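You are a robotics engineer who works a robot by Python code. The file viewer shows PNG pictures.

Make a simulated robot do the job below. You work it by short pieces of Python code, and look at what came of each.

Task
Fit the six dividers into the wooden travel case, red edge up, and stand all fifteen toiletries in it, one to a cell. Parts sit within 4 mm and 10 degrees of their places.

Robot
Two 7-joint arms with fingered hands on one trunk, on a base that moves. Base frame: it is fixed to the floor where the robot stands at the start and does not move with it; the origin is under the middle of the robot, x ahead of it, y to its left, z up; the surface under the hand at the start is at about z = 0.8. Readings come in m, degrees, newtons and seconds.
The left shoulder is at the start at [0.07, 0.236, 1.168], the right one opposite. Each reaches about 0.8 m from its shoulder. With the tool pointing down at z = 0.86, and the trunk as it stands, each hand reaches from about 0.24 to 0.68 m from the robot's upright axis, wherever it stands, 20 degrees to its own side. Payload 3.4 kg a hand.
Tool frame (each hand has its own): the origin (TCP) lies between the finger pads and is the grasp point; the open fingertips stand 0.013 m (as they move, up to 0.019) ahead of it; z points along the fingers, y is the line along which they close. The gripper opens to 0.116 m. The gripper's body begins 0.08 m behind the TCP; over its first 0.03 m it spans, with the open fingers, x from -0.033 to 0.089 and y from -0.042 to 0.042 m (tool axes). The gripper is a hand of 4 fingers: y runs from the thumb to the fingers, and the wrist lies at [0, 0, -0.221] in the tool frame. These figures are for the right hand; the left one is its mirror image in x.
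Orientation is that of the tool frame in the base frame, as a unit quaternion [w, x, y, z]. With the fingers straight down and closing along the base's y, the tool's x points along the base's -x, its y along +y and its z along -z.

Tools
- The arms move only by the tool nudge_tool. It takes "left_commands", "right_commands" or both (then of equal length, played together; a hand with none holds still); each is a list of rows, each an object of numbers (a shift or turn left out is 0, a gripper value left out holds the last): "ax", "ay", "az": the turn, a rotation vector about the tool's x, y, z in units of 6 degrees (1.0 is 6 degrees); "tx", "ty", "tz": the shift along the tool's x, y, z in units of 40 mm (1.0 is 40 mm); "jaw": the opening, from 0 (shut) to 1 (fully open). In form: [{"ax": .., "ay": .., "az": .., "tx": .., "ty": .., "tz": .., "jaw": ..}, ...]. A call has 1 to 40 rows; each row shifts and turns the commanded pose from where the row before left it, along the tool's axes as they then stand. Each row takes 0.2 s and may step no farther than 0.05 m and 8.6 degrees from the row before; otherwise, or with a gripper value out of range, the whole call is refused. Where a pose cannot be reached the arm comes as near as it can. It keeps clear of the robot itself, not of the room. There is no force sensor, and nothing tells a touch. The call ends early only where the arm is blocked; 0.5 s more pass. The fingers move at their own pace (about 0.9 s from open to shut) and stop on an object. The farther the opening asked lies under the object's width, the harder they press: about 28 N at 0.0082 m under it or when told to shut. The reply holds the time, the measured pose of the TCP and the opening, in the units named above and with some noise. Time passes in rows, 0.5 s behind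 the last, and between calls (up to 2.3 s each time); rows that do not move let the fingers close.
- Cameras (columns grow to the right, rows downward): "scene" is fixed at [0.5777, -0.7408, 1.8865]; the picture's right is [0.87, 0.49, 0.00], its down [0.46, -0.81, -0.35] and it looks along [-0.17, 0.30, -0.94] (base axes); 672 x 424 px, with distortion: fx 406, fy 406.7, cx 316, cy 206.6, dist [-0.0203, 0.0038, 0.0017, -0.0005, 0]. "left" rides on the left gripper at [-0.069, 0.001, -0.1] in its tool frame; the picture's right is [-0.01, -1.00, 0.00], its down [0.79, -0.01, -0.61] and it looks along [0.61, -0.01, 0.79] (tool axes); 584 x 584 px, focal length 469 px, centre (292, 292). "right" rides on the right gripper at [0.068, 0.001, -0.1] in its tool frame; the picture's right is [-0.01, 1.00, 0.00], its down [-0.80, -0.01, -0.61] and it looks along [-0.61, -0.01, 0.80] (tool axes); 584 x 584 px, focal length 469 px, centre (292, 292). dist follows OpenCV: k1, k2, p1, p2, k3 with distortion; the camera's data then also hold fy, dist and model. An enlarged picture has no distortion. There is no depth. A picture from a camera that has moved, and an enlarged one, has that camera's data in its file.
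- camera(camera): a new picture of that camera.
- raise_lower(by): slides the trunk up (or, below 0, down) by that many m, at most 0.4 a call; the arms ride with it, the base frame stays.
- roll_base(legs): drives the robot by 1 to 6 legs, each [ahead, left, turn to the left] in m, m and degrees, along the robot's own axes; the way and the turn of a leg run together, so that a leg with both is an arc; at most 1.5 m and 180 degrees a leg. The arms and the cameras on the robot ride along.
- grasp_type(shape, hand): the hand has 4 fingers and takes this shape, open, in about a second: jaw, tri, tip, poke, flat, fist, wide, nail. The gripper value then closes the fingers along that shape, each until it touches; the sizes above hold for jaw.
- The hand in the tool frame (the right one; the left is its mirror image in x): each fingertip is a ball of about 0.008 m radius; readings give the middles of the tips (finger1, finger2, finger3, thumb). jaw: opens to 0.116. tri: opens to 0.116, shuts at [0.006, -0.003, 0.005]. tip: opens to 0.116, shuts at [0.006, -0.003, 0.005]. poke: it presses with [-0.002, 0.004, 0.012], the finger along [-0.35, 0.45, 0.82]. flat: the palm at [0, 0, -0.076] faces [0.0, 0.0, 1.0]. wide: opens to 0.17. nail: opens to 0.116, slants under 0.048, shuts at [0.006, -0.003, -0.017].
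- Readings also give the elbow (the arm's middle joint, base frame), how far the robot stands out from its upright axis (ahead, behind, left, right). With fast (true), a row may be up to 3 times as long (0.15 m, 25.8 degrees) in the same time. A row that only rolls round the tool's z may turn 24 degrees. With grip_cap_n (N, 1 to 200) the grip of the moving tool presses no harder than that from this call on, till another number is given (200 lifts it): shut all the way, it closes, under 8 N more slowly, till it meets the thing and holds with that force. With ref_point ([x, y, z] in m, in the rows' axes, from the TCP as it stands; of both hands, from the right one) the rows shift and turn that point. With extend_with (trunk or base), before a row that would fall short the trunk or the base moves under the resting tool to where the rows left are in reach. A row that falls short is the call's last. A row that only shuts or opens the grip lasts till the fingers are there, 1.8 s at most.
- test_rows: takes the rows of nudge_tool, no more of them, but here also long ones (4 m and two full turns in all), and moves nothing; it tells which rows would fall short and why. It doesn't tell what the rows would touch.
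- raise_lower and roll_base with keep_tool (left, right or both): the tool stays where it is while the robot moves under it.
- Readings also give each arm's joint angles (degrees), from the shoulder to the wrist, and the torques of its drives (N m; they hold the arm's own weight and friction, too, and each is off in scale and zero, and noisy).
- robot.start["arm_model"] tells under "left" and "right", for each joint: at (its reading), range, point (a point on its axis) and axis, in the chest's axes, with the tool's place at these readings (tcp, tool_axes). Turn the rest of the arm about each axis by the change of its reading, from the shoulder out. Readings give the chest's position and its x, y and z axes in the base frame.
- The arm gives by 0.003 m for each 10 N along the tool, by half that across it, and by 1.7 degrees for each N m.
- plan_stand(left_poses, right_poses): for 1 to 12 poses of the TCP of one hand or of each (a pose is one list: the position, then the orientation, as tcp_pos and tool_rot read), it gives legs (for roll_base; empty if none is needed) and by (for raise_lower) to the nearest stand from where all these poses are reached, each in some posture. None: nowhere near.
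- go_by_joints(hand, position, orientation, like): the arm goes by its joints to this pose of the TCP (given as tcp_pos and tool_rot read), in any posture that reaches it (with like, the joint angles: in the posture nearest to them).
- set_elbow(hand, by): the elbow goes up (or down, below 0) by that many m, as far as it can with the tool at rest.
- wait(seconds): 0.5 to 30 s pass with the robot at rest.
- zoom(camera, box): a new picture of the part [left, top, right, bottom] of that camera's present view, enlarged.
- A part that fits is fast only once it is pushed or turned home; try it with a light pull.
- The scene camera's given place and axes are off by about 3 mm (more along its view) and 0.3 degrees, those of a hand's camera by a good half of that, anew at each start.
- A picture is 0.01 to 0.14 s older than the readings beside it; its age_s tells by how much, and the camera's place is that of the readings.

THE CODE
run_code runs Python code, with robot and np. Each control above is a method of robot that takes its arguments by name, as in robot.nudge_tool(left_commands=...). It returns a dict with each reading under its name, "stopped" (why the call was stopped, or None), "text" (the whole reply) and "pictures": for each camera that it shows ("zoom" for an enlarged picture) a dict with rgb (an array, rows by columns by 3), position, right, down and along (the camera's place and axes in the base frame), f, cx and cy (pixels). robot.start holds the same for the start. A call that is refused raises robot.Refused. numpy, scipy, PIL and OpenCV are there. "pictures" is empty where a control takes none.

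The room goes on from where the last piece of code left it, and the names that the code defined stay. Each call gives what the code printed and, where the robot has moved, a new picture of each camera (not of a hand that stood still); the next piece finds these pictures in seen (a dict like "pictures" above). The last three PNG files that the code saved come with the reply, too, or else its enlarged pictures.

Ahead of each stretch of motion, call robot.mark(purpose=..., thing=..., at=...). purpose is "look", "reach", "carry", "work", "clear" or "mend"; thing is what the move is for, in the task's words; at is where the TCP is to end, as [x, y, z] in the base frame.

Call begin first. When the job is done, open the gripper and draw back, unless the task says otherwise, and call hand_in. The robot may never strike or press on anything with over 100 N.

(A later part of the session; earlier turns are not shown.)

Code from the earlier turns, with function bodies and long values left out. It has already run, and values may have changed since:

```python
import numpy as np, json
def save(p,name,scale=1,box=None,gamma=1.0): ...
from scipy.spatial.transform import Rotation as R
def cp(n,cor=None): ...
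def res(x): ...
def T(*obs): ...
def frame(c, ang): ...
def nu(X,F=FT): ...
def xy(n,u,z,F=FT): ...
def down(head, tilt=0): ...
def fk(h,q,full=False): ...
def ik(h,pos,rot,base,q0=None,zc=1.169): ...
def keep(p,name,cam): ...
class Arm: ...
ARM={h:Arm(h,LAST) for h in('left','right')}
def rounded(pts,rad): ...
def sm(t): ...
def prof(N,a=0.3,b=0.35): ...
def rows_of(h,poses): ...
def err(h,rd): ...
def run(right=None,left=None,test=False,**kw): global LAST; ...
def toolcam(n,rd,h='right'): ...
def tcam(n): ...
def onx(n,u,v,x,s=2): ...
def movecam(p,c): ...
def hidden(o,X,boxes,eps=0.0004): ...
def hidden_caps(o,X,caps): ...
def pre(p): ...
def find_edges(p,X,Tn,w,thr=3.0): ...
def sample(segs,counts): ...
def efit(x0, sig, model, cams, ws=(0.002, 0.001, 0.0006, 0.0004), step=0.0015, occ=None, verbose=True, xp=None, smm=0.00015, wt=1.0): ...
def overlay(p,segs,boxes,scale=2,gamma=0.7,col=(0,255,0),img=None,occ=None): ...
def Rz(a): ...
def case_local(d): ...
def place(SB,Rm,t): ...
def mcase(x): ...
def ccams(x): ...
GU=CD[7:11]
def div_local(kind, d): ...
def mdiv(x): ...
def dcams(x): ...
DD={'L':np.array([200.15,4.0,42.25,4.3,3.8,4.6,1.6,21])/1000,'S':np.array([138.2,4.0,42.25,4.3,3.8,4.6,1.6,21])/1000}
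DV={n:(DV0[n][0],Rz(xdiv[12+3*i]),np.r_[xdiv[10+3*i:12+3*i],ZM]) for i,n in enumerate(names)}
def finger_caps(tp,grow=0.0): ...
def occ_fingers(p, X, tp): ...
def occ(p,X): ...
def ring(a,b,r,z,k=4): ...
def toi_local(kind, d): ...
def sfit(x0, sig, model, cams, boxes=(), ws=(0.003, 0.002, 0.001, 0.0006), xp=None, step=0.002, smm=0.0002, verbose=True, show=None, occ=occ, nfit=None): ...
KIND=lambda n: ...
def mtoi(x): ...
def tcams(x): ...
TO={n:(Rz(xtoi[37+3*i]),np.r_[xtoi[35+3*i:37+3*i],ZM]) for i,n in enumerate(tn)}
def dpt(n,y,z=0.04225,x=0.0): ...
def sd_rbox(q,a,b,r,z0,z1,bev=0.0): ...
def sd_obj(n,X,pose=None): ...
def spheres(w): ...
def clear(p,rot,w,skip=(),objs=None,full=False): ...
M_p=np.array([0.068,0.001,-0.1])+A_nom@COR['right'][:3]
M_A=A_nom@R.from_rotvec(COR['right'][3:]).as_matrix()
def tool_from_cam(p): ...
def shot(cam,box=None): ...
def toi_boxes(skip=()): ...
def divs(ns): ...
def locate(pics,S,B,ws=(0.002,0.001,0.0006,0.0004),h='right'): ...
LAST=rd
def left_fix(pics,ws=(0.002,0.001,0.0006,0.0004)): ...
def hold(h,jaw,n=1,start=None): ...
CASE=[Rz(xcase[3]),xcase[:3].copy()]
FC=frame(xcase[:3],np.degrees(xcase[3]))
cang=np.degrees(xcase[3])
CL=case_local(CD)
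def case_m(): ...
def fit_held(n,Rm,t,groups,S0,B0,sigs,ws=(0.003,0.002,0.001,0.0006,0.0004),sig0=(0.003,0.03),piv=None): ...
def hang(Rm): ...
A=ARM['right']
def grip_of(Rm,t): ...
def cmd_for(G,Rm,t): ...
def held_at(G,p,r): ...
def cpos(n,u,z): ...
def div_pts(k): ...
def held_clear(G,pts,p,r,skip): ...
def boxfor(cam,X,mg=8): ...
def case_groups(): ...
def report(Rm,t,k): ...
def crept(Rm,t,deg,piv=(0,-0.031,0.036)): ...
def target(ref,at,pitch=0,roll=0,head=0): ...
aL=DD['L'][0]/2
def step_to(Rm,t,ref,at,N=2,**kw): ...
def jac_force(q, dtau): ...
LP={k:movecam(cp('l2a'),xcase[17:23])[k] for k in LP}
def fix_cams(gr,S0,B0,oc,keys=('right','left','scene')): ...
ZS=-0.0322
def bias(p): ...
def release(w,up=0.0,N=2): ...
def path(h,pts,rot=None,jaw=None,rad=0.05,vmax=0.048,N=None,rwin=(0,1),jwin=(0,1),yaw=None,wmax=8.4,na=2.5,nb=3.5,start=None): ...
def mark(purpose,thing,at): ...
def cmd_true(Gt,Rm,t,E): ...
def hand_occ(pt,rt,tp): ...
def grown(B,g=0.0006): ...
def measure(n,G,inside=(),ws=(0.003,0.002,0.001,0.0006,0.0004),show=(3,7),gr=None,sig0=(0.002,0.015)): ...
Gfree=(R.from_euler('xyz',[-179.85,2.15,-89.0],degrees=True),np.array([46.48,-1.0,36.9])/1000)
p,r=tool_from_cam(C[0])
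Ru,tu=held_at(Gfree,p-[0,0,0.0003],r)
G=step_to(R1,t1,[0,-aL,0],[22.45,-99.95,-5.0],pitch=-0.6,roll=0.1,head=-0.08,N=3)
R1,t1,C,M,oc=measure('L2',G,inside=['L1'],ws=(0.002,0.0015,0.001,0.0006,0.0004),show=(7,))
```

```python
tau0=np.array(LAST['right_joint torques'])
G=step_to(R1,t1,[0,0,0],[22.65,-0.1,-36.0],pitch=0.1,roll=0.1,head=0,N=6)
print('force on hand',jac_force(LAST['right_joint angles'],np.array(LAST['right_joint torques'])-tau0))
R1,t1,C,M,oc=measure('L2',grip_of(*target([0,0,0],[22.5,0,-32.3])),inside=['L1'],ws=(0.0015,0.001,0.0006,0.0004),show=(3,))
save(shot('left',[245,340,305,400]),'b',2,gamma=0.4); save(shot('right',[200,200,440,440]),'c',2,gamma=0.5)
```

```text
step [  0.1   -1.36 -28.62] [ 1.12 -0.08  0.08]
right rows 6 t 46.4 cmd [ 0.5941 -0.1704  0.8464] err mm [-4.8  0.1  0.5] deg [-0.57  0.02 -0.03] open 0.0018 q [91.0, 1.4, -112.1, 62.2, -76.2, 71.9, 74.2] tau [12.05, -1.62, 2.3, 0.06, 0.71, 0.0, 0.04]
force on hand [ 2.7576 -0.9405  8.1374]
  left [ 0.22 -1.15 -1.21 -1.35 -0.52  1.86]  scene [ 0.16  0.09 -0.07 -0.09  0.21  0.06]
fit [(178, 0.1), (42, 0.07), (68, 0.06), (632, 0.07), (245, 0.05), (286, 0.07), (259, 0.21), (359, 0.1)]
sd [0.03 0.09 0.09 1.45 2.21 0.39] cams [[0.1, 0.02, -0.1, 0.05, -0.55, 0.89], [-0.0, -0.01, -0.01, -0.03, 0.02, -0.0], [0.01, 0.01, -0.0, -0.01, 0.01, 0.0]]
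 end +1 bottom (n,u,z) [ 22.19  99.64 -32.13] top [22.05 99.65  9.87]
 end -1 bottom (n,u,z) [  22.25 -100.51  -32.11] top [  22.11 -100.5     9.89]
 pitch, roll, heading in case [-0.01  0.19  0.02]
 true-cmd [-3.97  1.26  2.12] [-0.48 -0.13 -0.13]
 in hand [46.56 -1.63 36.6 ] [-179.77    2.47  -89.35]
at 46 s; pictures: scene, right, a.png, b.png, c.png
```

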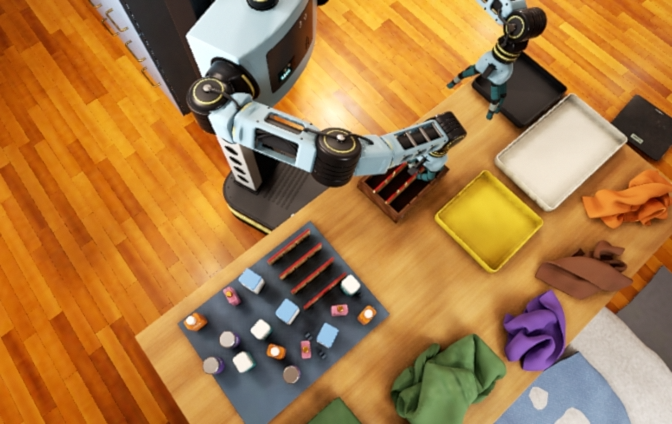

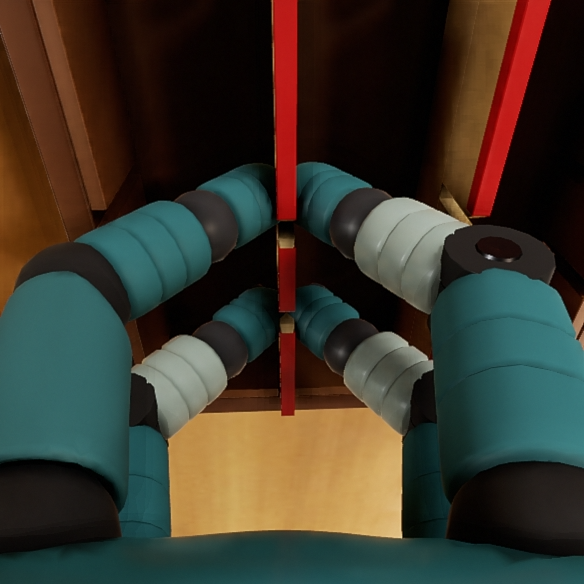

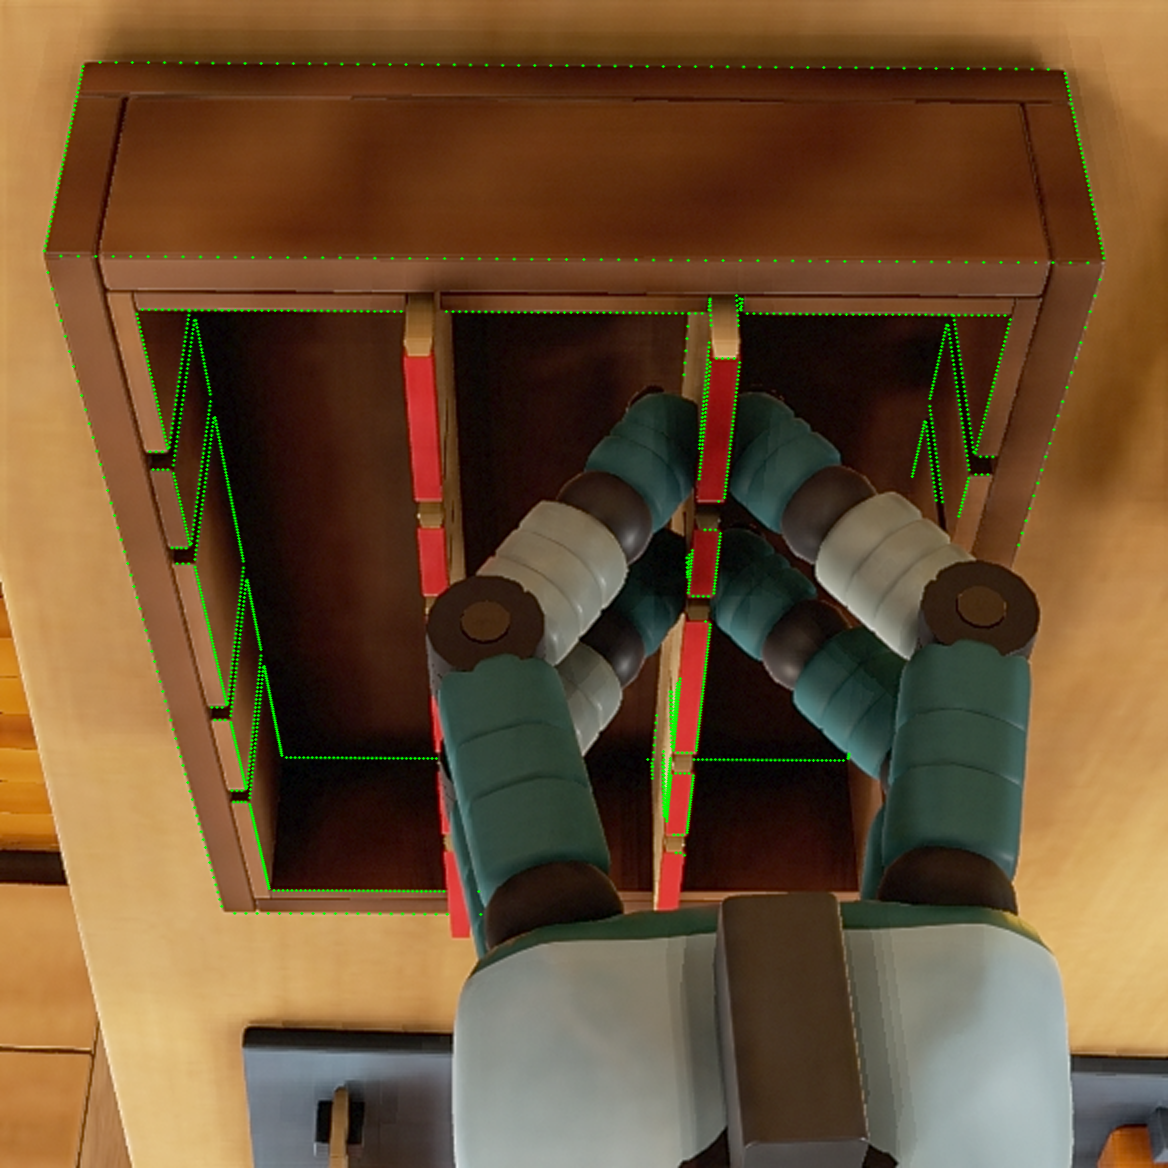

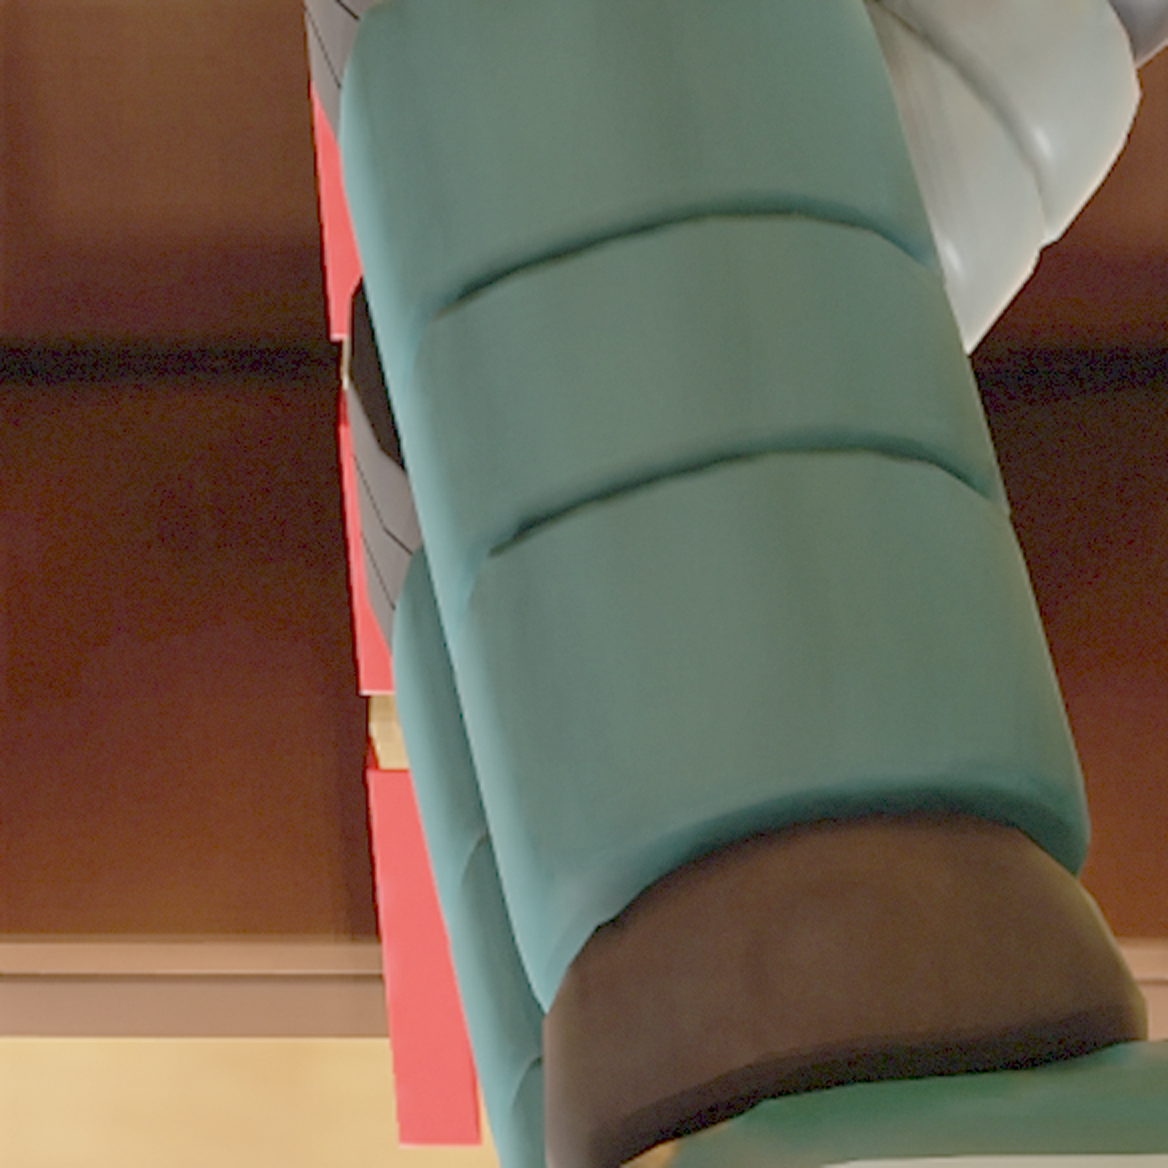

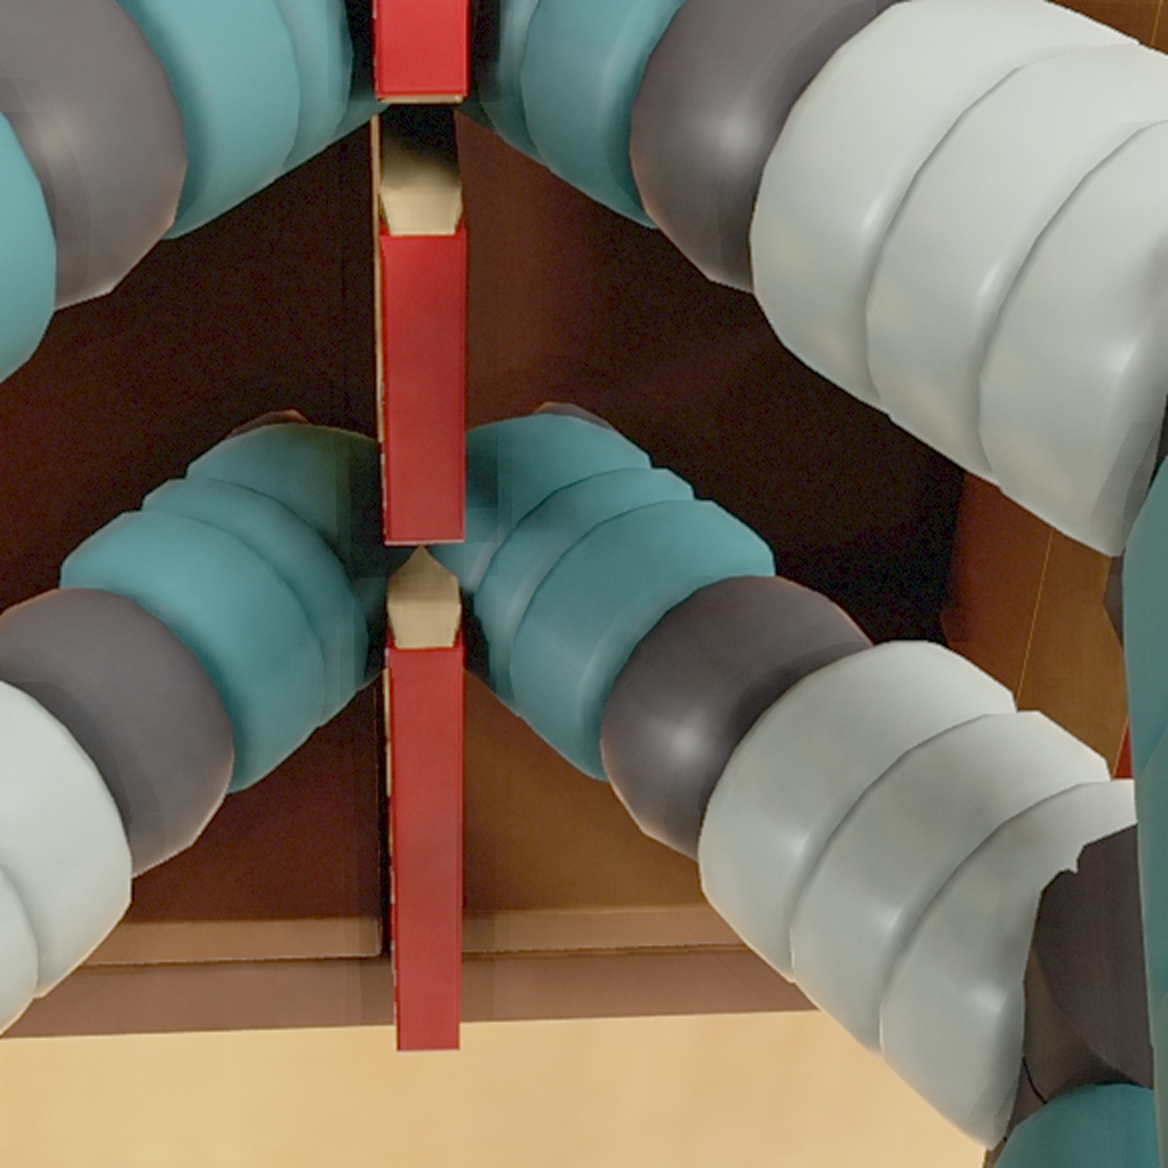

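```python
DV['L2']=('L',R1.copy(),t1.copy())
hS=270-21.02
for n in('S1','S2','S3','S4'):
    for y in(-0.0225,-0.026,0.0225):
        print(n,y,clear(dpt(n,y,0.0422-0.007+0.005),down(hS),0.012,skip=[n],full=True))
# in the case
sv=dict(DV)
for i,g in enumerate(GU): DV['T%d'%i]=('S',CASE[0]@Rz(np.pi/2),cpos(0,g,ZS))
for i,g in enumerate(GU):
    for dep in(0.005,0.007): print(i,dep,[clear(cpos(0.0225,g,ZS+0.0422-dep+0.005),down(cang),w,skip=['T%d'%i],full=True) for w in(0.0,0.007)])
for i in range(4): del DV['T%d'%i]
```

```text
S1 -0.0225 {'S2': 16.2, 'buds1': 53.2, 'S3': 57.5, 'buds2': 73.5}
S1 -0.026 {'S2': 16.2, 'buds1': 49.8, 'S3': 57.5, 'buds2': 71.6}
S1 0.0225 {'S2': 16.2, 'S3': 57.5, 'buds1': 98.0, 'S4': 103.0}
S2 -0.0225 {'S1': 16.2, 'S3': 16.2, 'buds2': 40.1, 'buds1': 53.9}
S2 -0.026 {'S1': 16.2, 'S3': 16.2, 'buds2': 36.9, 'buds1': 50.4}
S2 0.0225 {'S1': 16.2, 'S3': 16.2, 'S4': 57.5, 'stick3': 62.6}
S3 -0.0225 {'S4': 16.2, 'S2': 16.2, 'buds2': 27.3, 'stick3': 39.8}
S3 -0.026 {'S4': 16.2, 'S2': 16.2, 'buds2': 23.8, 'stick3': 42.7}
S3 0.0225 {'stick3': 13.0, 'S4': 16.2, 'S2': 16.2, 'pink3': 48.2}
S4 -0.0225 {'pink3': 3.1, 'buds3': 15.2, 'S3': 16.2, 'stick3': 30.7}
S4 -0.026 {'pink3': 3.3, 'buds3': 13.9, 'S3': 16.2, 'buds2': 27.7}
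S4 0.0225 {'stick3': -13.6, 'pink3': 4.3, 'S3': 16.2, 'buds3': 48.5}
0 0.005 [{'T1': 3.0, 'L2': 7.9, 'L1': 15.3, 'T2': 44.6}, {'T1': 0.4, 'L2': 7.9, 'L1': 15.3, 'T2': 42.9}]
0 0.007 [{'T1': 1.4, 'L2': 7.9, 'L1': 15.3, 'T2': 43.4}, {'T1': -0.6, 'L2': 7.9, 'L1': 15.3, 'T2': 41.7}]
1 0.005 [{'T0': 3.0, 'L2': 7.9, 'L1': 15.3, 'T2': 23.8}, {'T0': 0.4, 'L2': 7.9, 'L1': 15.3, 'T2': 21.5}]
1 0.007 [{'T0': 1.4, 'L2': 7.9, 'L1': 15.3, 'T2': 22.8}, {'T0': -0.6, 'L2': 7.9, 'L1': 15.3, 'T2': 20.5}]
2 0.005 [{'T3': 7.0, 'L2': 7.9, 'L1': 15.3, 'T1': 23.8}, {'T3': 5.0, 'L2': 7.9, 'L1': 15.3, 'T1': 21.5}]
2 0.007 [{'T3': 5.8, 'L2': 7.9, 'L1': 15.3, 'T1': 22.8}, {'T3': 3.6, 'L2': 7.9, 'L1': 15.3, 'T1': 20.5}]
3 0.005 [{'T2': 7.0, 'L2': 7.9, 'L1': 15.3, 'T1': 49.5}, {'T2': 5.0, 'L2': 7.9, 'L1': 15.3, 'T1': 47.8}]
3 0.007 [{'T2': 5.8, 'L2': 7.9, 'L1': 15.3, 'T1': 48.5}, {'T2': 3.6, 'L2': 7.9, 'L1': 15.3, 'T1': 46.7}]
at 46 s; pictures: none, as the robot has not moved
```

```python
def reach_short(n,dep,E,w=0.012,up=0.002,wrel=None,thing_prev='divider'):
    A=ARM['right']
    g=dpt(n,-0.0225,0.0422-dep+0.005); gc=g-np.array(E)/1000; rot=R.from_rotvec(np.radians([0.15,0.05,-0.1]))*down(hS)
    rel=release(w*1000/1000 if wrel is None else wrel,up,N=1); s=rel[-1]
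    pr=path('right',[np.r_[s[0][:2],0.905],np.r_[gc[:2],0.925 if n=='S4' else 0.905],gc],rot,jaw=w/0.116,rad=[(0.03,0.06),(0.05,0.03)],rwin=(0.08,0.8),jwin=(0.1,0.4),start=s,nb=6)
    print(len(pr),[round(1000*clear(q+np.array(E)/1000*i/len(pr),r_,j*0.116)[0],1) for i,(q,r_,j) in enumerate(pr)])
    mark('clear',thing_prev,s[0]); run(rel)
    mark('reach','short divider',g); run(pr)
    return look_short(n)
def look_short(n):
    S,B=divs([k for k in('S1','S2','S3','S4') if DV[k][2][1]<-0.45])
    C,p,r=locate([shot('right'),shot('right',[120,200,460,540]),shot('right',[150,0,450,300])],S,B+toi_boxes(),ws=(0.003,0.002,0.001,0.0006,0.0004))
    k,Rm,t=DV[n]; print('TCP in divider axes',(p-t)@Rm*1000,'clear',clear(p,r,LAST['right_opening']-0.001,full=True)); save(overlay(C[0],S,B+toi_boxes(),occ=occ),'a'); return p,r
p,r=reach_short('S4',0.007,[-1.8,0.4,0.8],thing_prev='second long divider')
```

```text
16 [0.2, 20.4, 39.7, 42.3, 44.5, 49.9, 79.1, 67.2, 32.9, 26.6, 26.4, 35.5, 22.2, 6.4, 3.7, 2.9]
right rows 2 t 47.8 cmd [ 0.5941 -0.1704  0.8484] err mm [-3.2  1.  -1.1] deg [-0.73  0.05 -0.12] open 0.0104 q [90.8, 1.2, -112.1, 61.7, -76.2, 72.0, 73.9] tau [18.6, -0.81, 3.56, -1.21, 0.11, -0.04, 0.03]
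right rows 16 t 52.3 cmd [ 0.5123 -0.6183  0.849 ] err mm [-1.9  1.1  0. ] deg [-0.12  0.11  0.09] open 0.0119 q [103.6, 78.4, -122.4, 99.0, -90.4, 70.6, 41.2] tau [9.64, -2.87, 4.3, 0.15, 0.0, -0.07, 0.08]
fit [(128, 0.05), (43, 0.04), (52, 0.03)]
cam corr [-0.22  0.69 -1.46 -0.75  0.56 -0.57] true-cmd mm [-2.12  1.25 -0.04] deg [-0.15  0.05 -0.03]
TCP in divider axes [ -0.6064 -21.8252  39.362 ] clear {'S4': 2.7, 'pink3': 3.6, 'S3': 15.7, 'buds3': 16.2}
at 52 s; pictures: scene, right, a.png
```

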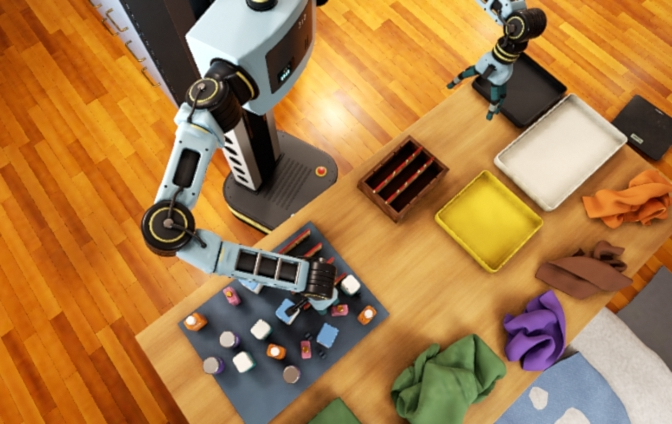

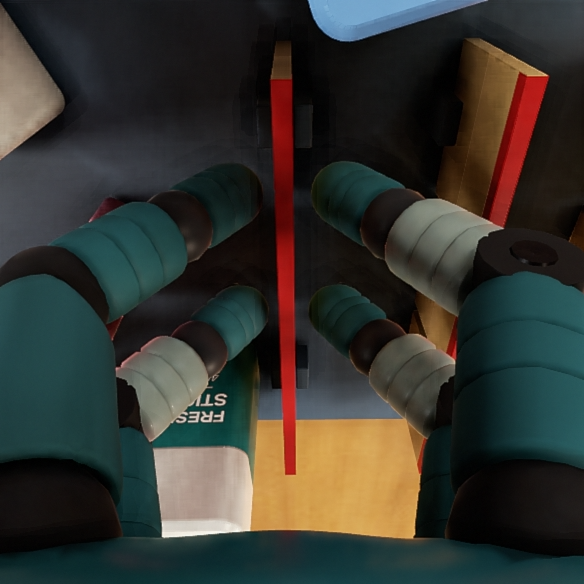

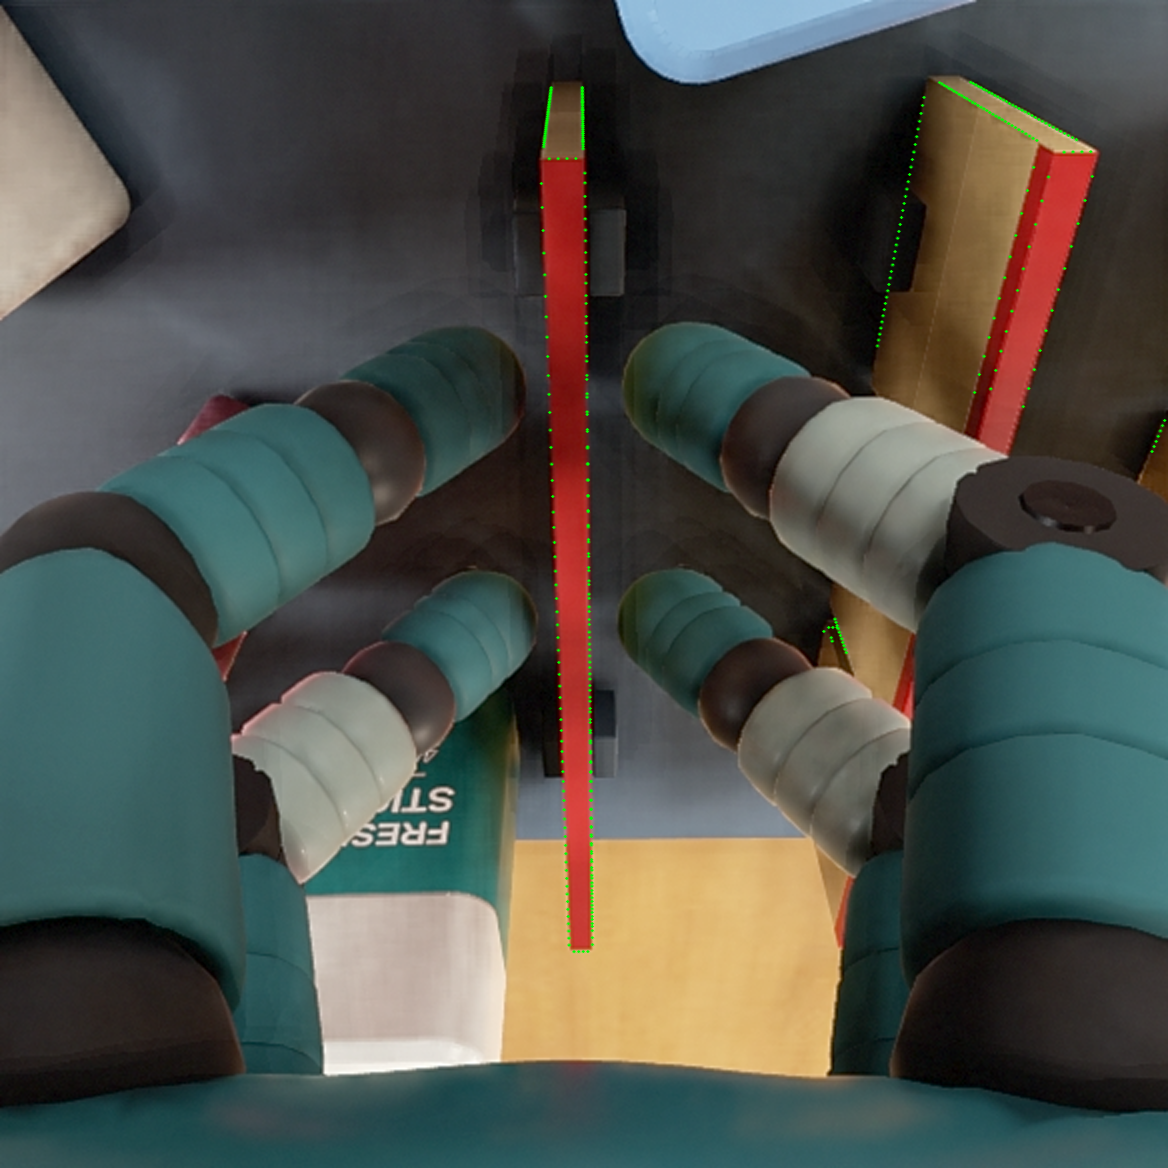

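```python
def update_case(inside,show=False):
    global FC,cang,LP
    gl=[{**p,**LP} for p in(shot('left',[165,170,425,430]),shot('left',[220,220,370,370]))]; gs=[shot('scene',[348,130,460,200]),shot('scene',[348,160,460,230])]
    A=ARM['right']; oc=hand_occ(A.p,A.r,np.array(LAST['right_fingertips'])); R0,t0=CASE; ins=list(inside)
    rel={n:(R0.T@DV[n][1],R0.T@(DV[n][2]-t0)) for n in ins}
    def poses(x):
        Rc=R0@Rz(x[2]); tc=t0+[x[0],x[1],0]; out={}
        for i,n in enumerate(ins):
            d=x[9+6*i:15+6*i]; Rr,tr=rel[n]; out[n]=(Rc@Rr@R.from_rotvec(d[3:]).as_matrix(),tc+Rc@(tr+Rr@d[:3]))
        return Rc,tc,out
    loc={k:div_local(k,DD[k]) for k in 'LS'}
    def model(x):
        Rc,tc,o=poses(x); S,B=place(CL,Rc,tc); S=[S]
        for n in ins: s,b=place(loc[DV[n][0]],*o[n]); S.append(s);B=B+b
        return np.concatenate(S),B+toi_boxes([n for n in TO if TO[n][1][1]<-0.45])
    cams=lambda x:[movecam(p,x[3:9]) for p in gl]+gs
    sig=np.r_[.001,.001,.005,[.001]*3,[.002]*3,[.0004,.0004,.001,.004,.01,.004]*len(ins)]
    x,sd=efit(np.zeros(len(sig)),sig,model,cams,ws=(0.0015,0.0008,0.0005),occ=oc,step=0.003)
    Rc,tc,o=poses(x); CASE[0],CASE[1]=Rc,tc; cang=np.degrees(np.arctan2(Rc[1,0],Rc[0,0])); FC=frame(tc,cang)
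    print('case moved',np.round(x[:2]*1000,2),round(np.degrees(x[2]),3),'now',tc,round(cang,2))
    for n in ins:
        DV[n]=(DV[n][0],*o[n]); Rr=Rc.T@o[n][0]; tr=Rc.T@(o[n][1]-tc); a=DD[DV[n][0]][0]/2
        print(' ',n,'ends',np.round((Rr@[0,a,0]+tr)*1000,1),np.round((Rr@[0,-a,0]+tr)*1000,1),'lean',hang(Rr)[1])
    C=cams(x)
    if show: save(overlay(C[0],*model(x),occ=oc),'a'); save(overlay(C[3],*model(x),occ=oc),'b')
    return C
mark('carry','short divider',cpos(0.0225,GU[3],0.008))
rd=run(hold('right',0.0)); print(rd['right_fingertips'])
C=update_case(['L1','L2'],show=True)
save(shot('left',[255,345,345,395]),'c',2,gamma=0.4)
```

```text
right rows 1 t 53.6 cmd [ 0.5123 -0.6183  0.849 ] err mm [-2.   1.3 -0.1] deg [-0.12  0.11  0.09] open 0.0008 q [103.5, 78.3, -122.4, 99.0, -90.4, 70.6, 41.2] tau [10.57, -1.78, 4.32, 0.06, 0.11, -0.07, 0.04]
[[0.0195, 0.0078, 0.0048], [-0.0187, 0.0064, 0.0041], [-0.0189, -0.0054, 0.0042], [0.0192, -0.0061, 0.0033]]
fit [(1079, 0.08), (525, 0.05), (884, 0.15), (736, 0.12)]
case moved [-0.58 -0.05] 0.082 now [ 0.5556 -0.2073  0.8442] -16.68
  L1 ends [-22.8  99.9 -31.9] [ -22.8 -100.2  -32.1] lean -0.01
  L2 ends [ 22.1  99.7 -32.1] [  22.2 -100.4  -32.1] lean 0.02
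at 54 s; pictures: scene, right, a.png, b.png, c.png
```

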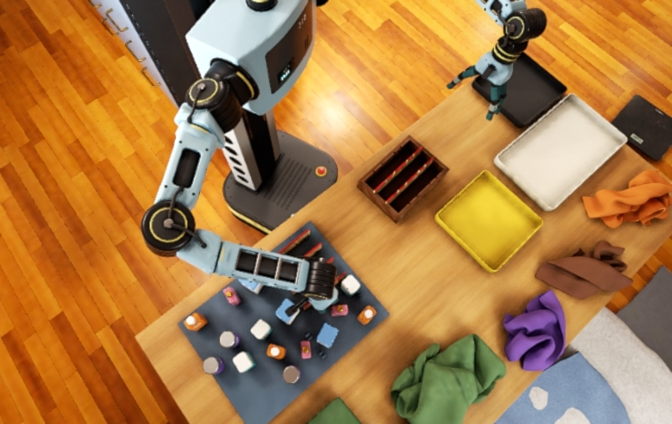

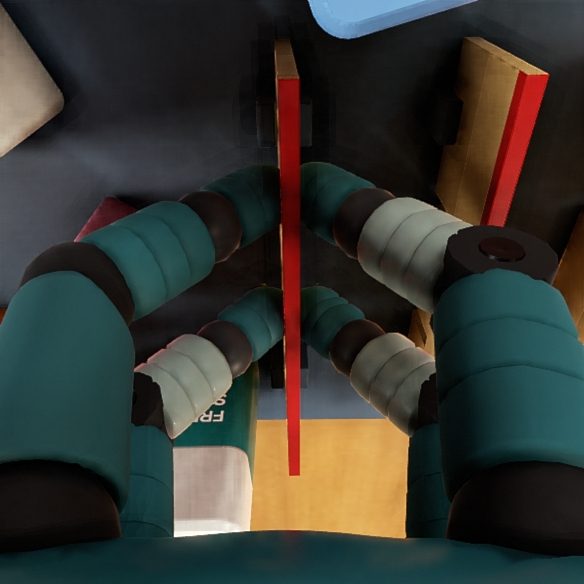

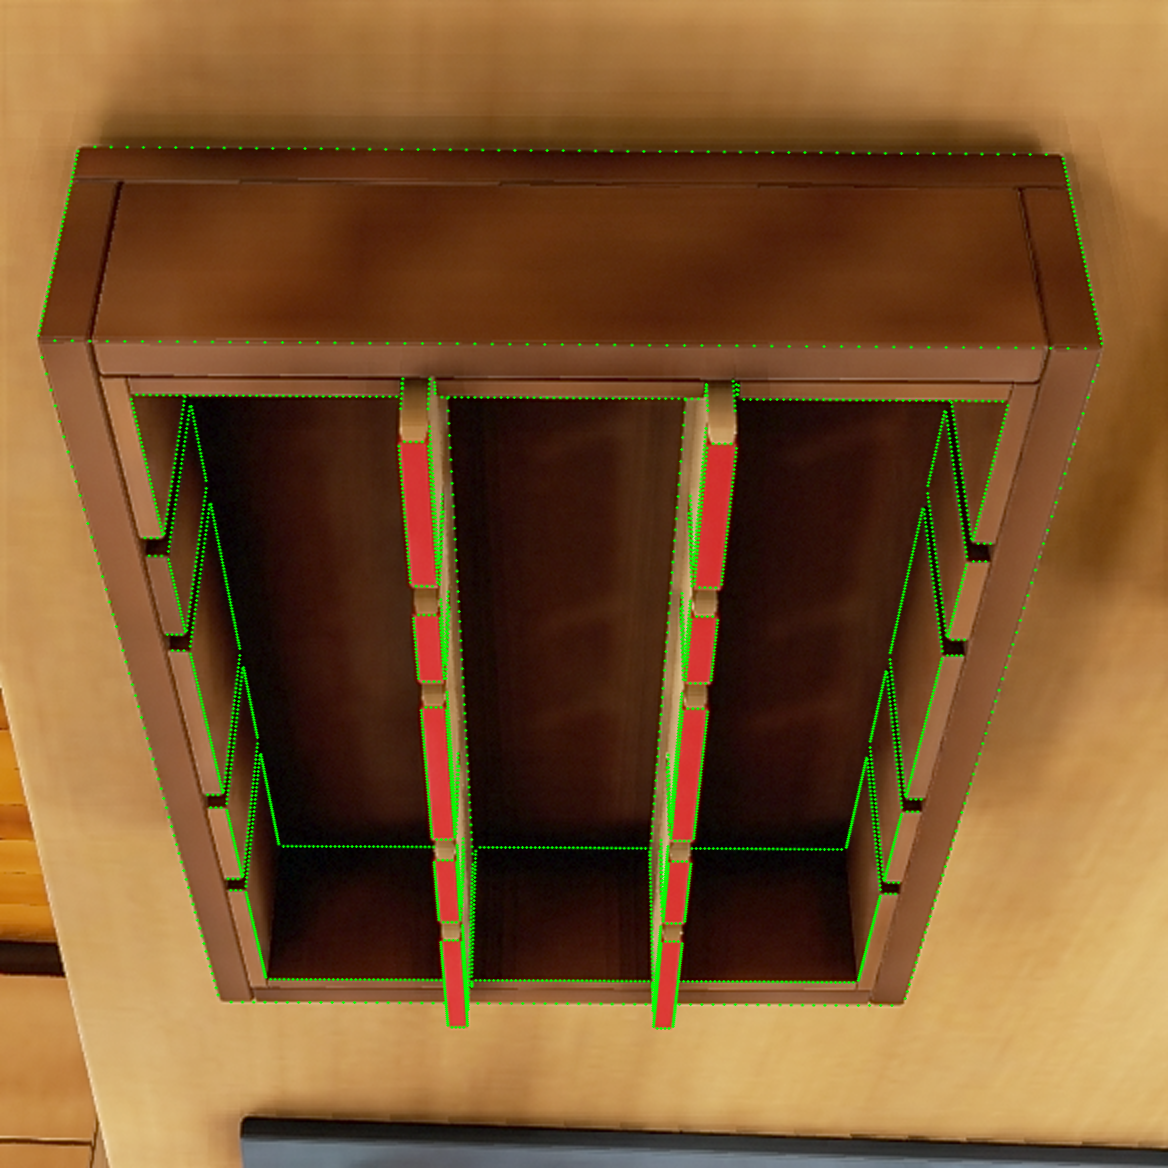

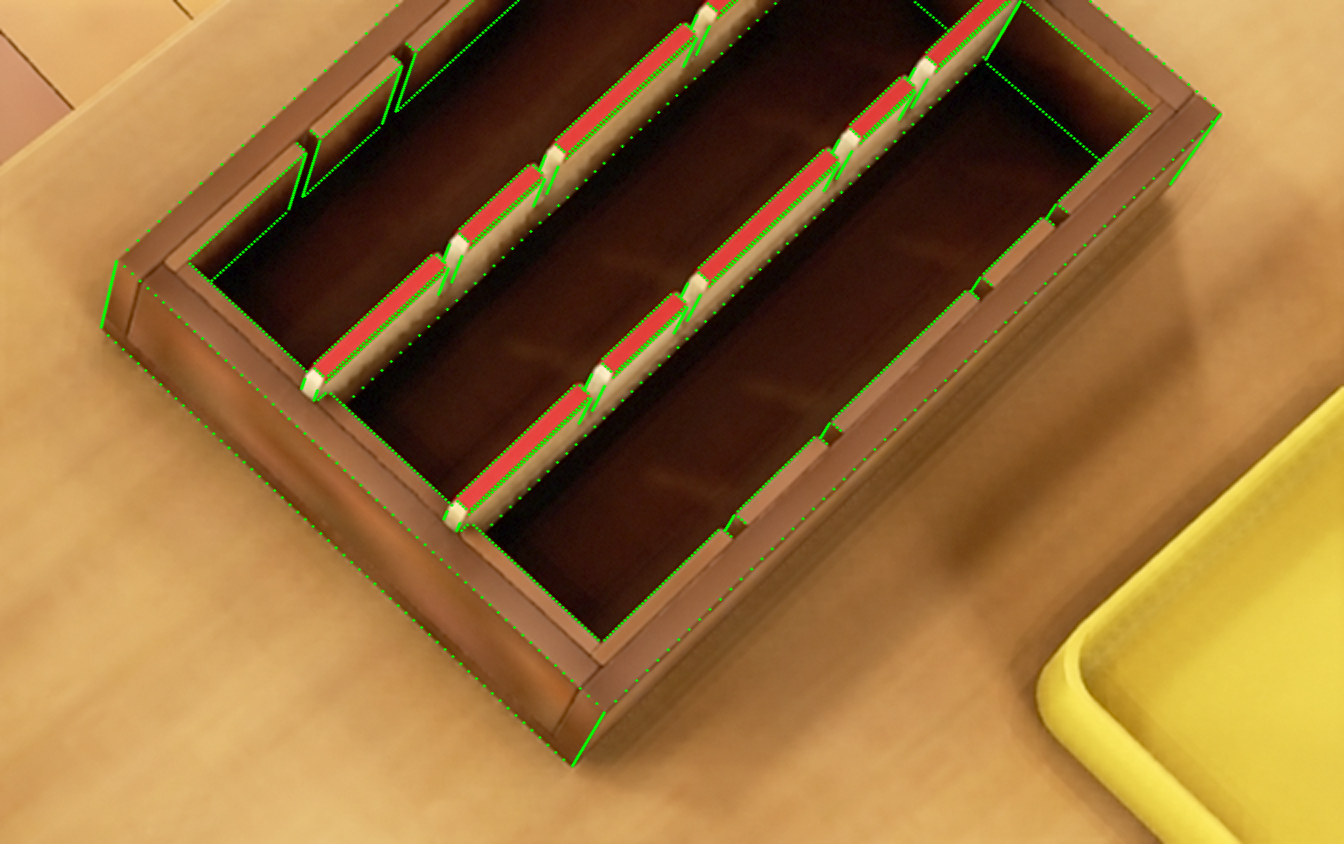

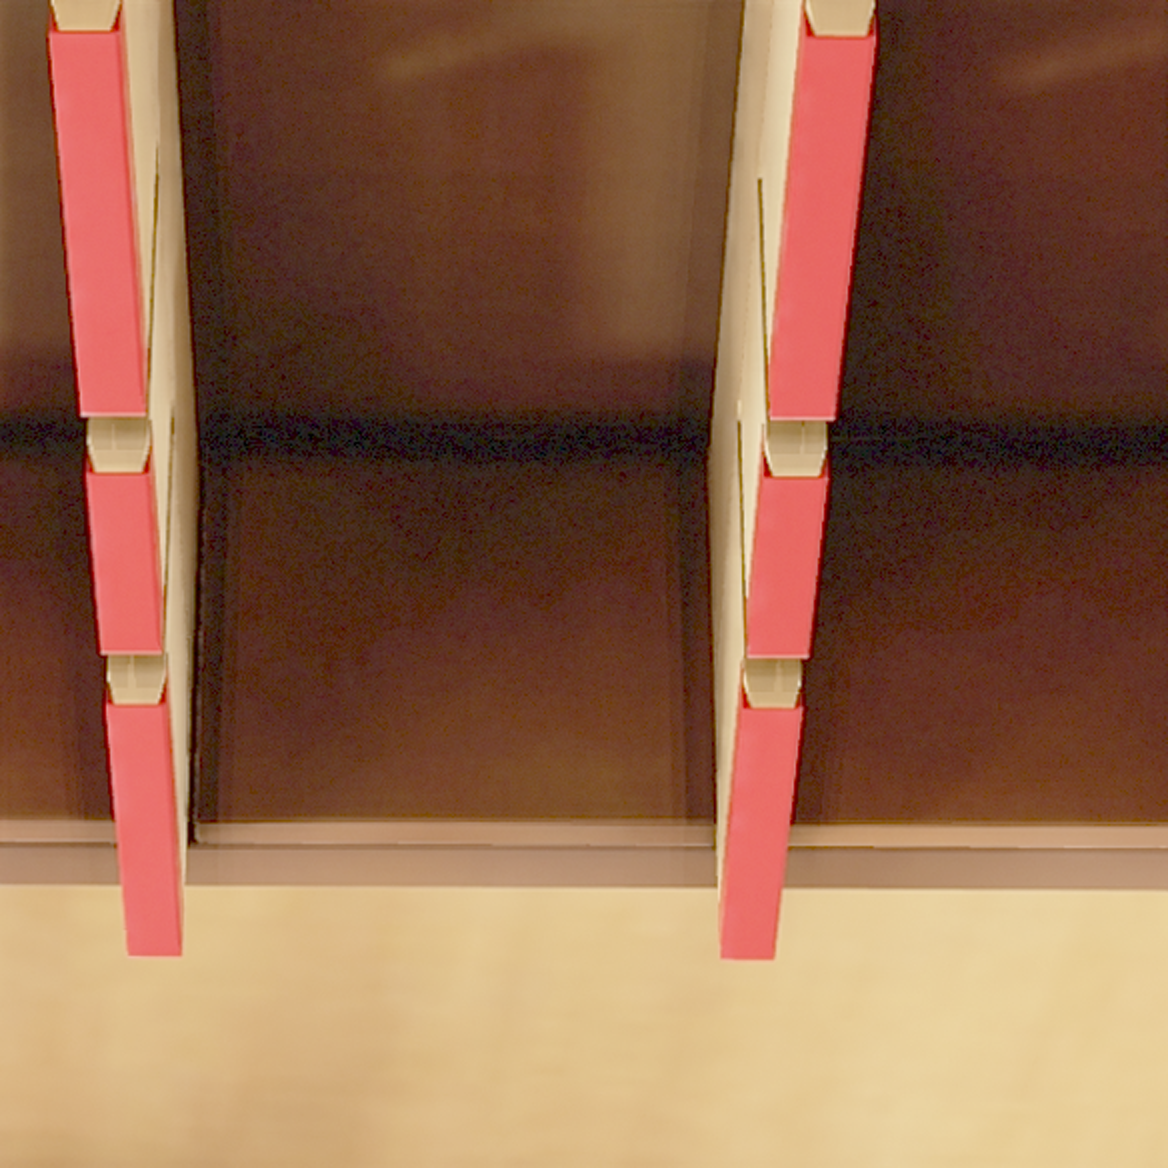

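```python
def inhand_short(n):
    A=ARM['right']; others=[k for k in('S1','S2','S3','S4') if DV[k][2][1]<-0.45 and k!=n]; S0,B0=divs(others)
    gr=[[shot('right'),shot('right',[190,0,390,200]),shot('right',[190,300,390,500])],[{**shot('left',[210,410,380,540]),**LP}]]
    # the hand has not moved since it was located: keep that camera pose
    Ac=PG[1].as_matrix()@M_A; gr[0]=[{**p,'position':PG[0]+PG[1].apply(M_p),'right':Ac[:,0],'down':Ac[:,1],'along':Ac[:,2]} for p in gr[0]]
    (Rm,t),C,M,oc=fit_held(n,*DV[n][1:],gr,S0,B0+toi_boxes(),[(.0003,.0008),(.0008,.0015)],ws=(0.002,0.001,0.0006,0.0004),sig0=(0.0015,0.03),piv=np.zeros(3))
    p,r=tool_from_cam(C[0]); Gt=(r.inv()*R.from_matrix(Rm),r.inv().apply(t-p)); print(' in hand',np.round(Gt[1]*1000,2),np.round(Gt[0].as_euler('xyz',degrees=True),2)); return Gt
def starget(ref,at,pitch=0,roll=0,head=0): return target(ref,at,pitch,roll,90+head)
def carry_short(n,Gt,gi,E,z=13.0,top=0.925):
    A=ARM['right']; pT,rT=cmd_true(Gt,*starget([0,0,0],[0,GU[gi]*1000,z]),E)
    pr=path('right',[np.r_[A.p[:2],top],np.r_[pT[:2],pT[2]+0.025],pT],rT,rad=[(0.04,0.05),(0.06,0.02)],rwin=(0.14,0.9),na=3,nb=5.5)
    cl=[held_clear(Gt,div_pts('S'),q,s,[n]) for q,s,j in pr]; print(len(pr),[(float(a),b) for a,b in cl if a<25]); assert min(c[0] for c in cl[:-3])>5
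    mark('carry','short divider',pT); run(pr)
    return grip_of(*held_at(Gt,A.p+E[0],E[1]*A.r))
def case_groups():
    return [[shot('right'),shot('right',[170,0,410,240]),shot('right',[150,260,430,540])],
            [shot('left',[165,190,425,450]),shot('left',[165,220,305,400]),shot('left',[285,220,425,400])],
            [shot('scene',[348,130,460,200]),shot('scene',[348,160,460,230])]]
PG=(p,r); Gt=inhand_short('S4')
ECASE=(np.array([-0.0030,0.0013,-0.0004]),R.from_rotvec(np.radians([-0.3,-0.1,0.05])))
G=carry_short('S4',Gt,3,ECASE)
R1,t1,C,M,oc=measure('S4',G,inside=['L1','L2'],ws=(0.003,0.002,0.001,0.0006,0.0004),show=(0,3,7))
```

```text
fit [(155, 0.09), (46, 0.03), (42, 0.05), (600, 0.12)]
sd [0.08 0.24 0.2  3.29 1.98 0.85] cams [[0.08, 0.2, 0.11, -0.25, 0.08, 0.23], [-0.19, -0.12, 0.21, 0.21, 0.04, -0.12]]
 in hand [-21.11  -0.99  38.51] [179.55   2.58 -90.17]
18 [(10.5, 'stick3'), (10.5, 'stick3'), (15.6, 'stick3'), (24.3, 'stick3'), (17.3, 'stick3'), (10.5, 'stick3'), (22.7, 'stick3'), (18.4, 'L2'), (7.5, 'L2'), (3.3, 'L2')]
right rows 18 t 58.5 cmd [ 0.5639 -0.2653  0.8959] err mm [-0.7  0.3 -3. ] deg [-0.37 -0.33 -0.12] open 0.0011 q [98.9, 23.0, -110.2, 89.5, -81.6, 76.0, -8.9] tau [17.01, -0.27, 4.27, -0.71, 0.09, -0.09, -0.02]
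  left [-0.37 -1.09 -0.73 -1.    0.34  0.58]  scene [-0.03 -0.02  0.    0.03 -0.03 -0.02]
fit [(221, 0.07), (108, 0.03), (60, 0.05), (749, 0.08), (393, 0.07), (369, 0.06), (88, 0.2), (183, 0.11)]
sd [0.08 0.05 0.07 1.31 1.95 0.9 ] cams [[-0.03, -0.02, 0.03, -0.03, 0.09, 0.01], [-0.0, -0.01, -0.03, -0.03, 0.0, 0.01], [-0.01, 0.0, 0.0, -0.0, -0.01, -0.0]]
 end +1 bottom (n,u,z) [-67.75 -53.44  10.28] top [-67.85 -53.79  52.28]
 end -1 bottom (n,u,z) [ 70.45 -53.63  10.63] top [ 70.35 -53.98  52.62]
 pitch, roll, heading in case [-0.14  0.48 89.92]
 true-cmd [-1.89  0.61 -1.67] [-0.33 -0.3  -0.17]
 in hand [-21.15  -1.25  39.7 ] [179.6    3.03 -90.32]
at 59 s; pictures: scene, right, a.png, b.png, c.png
```

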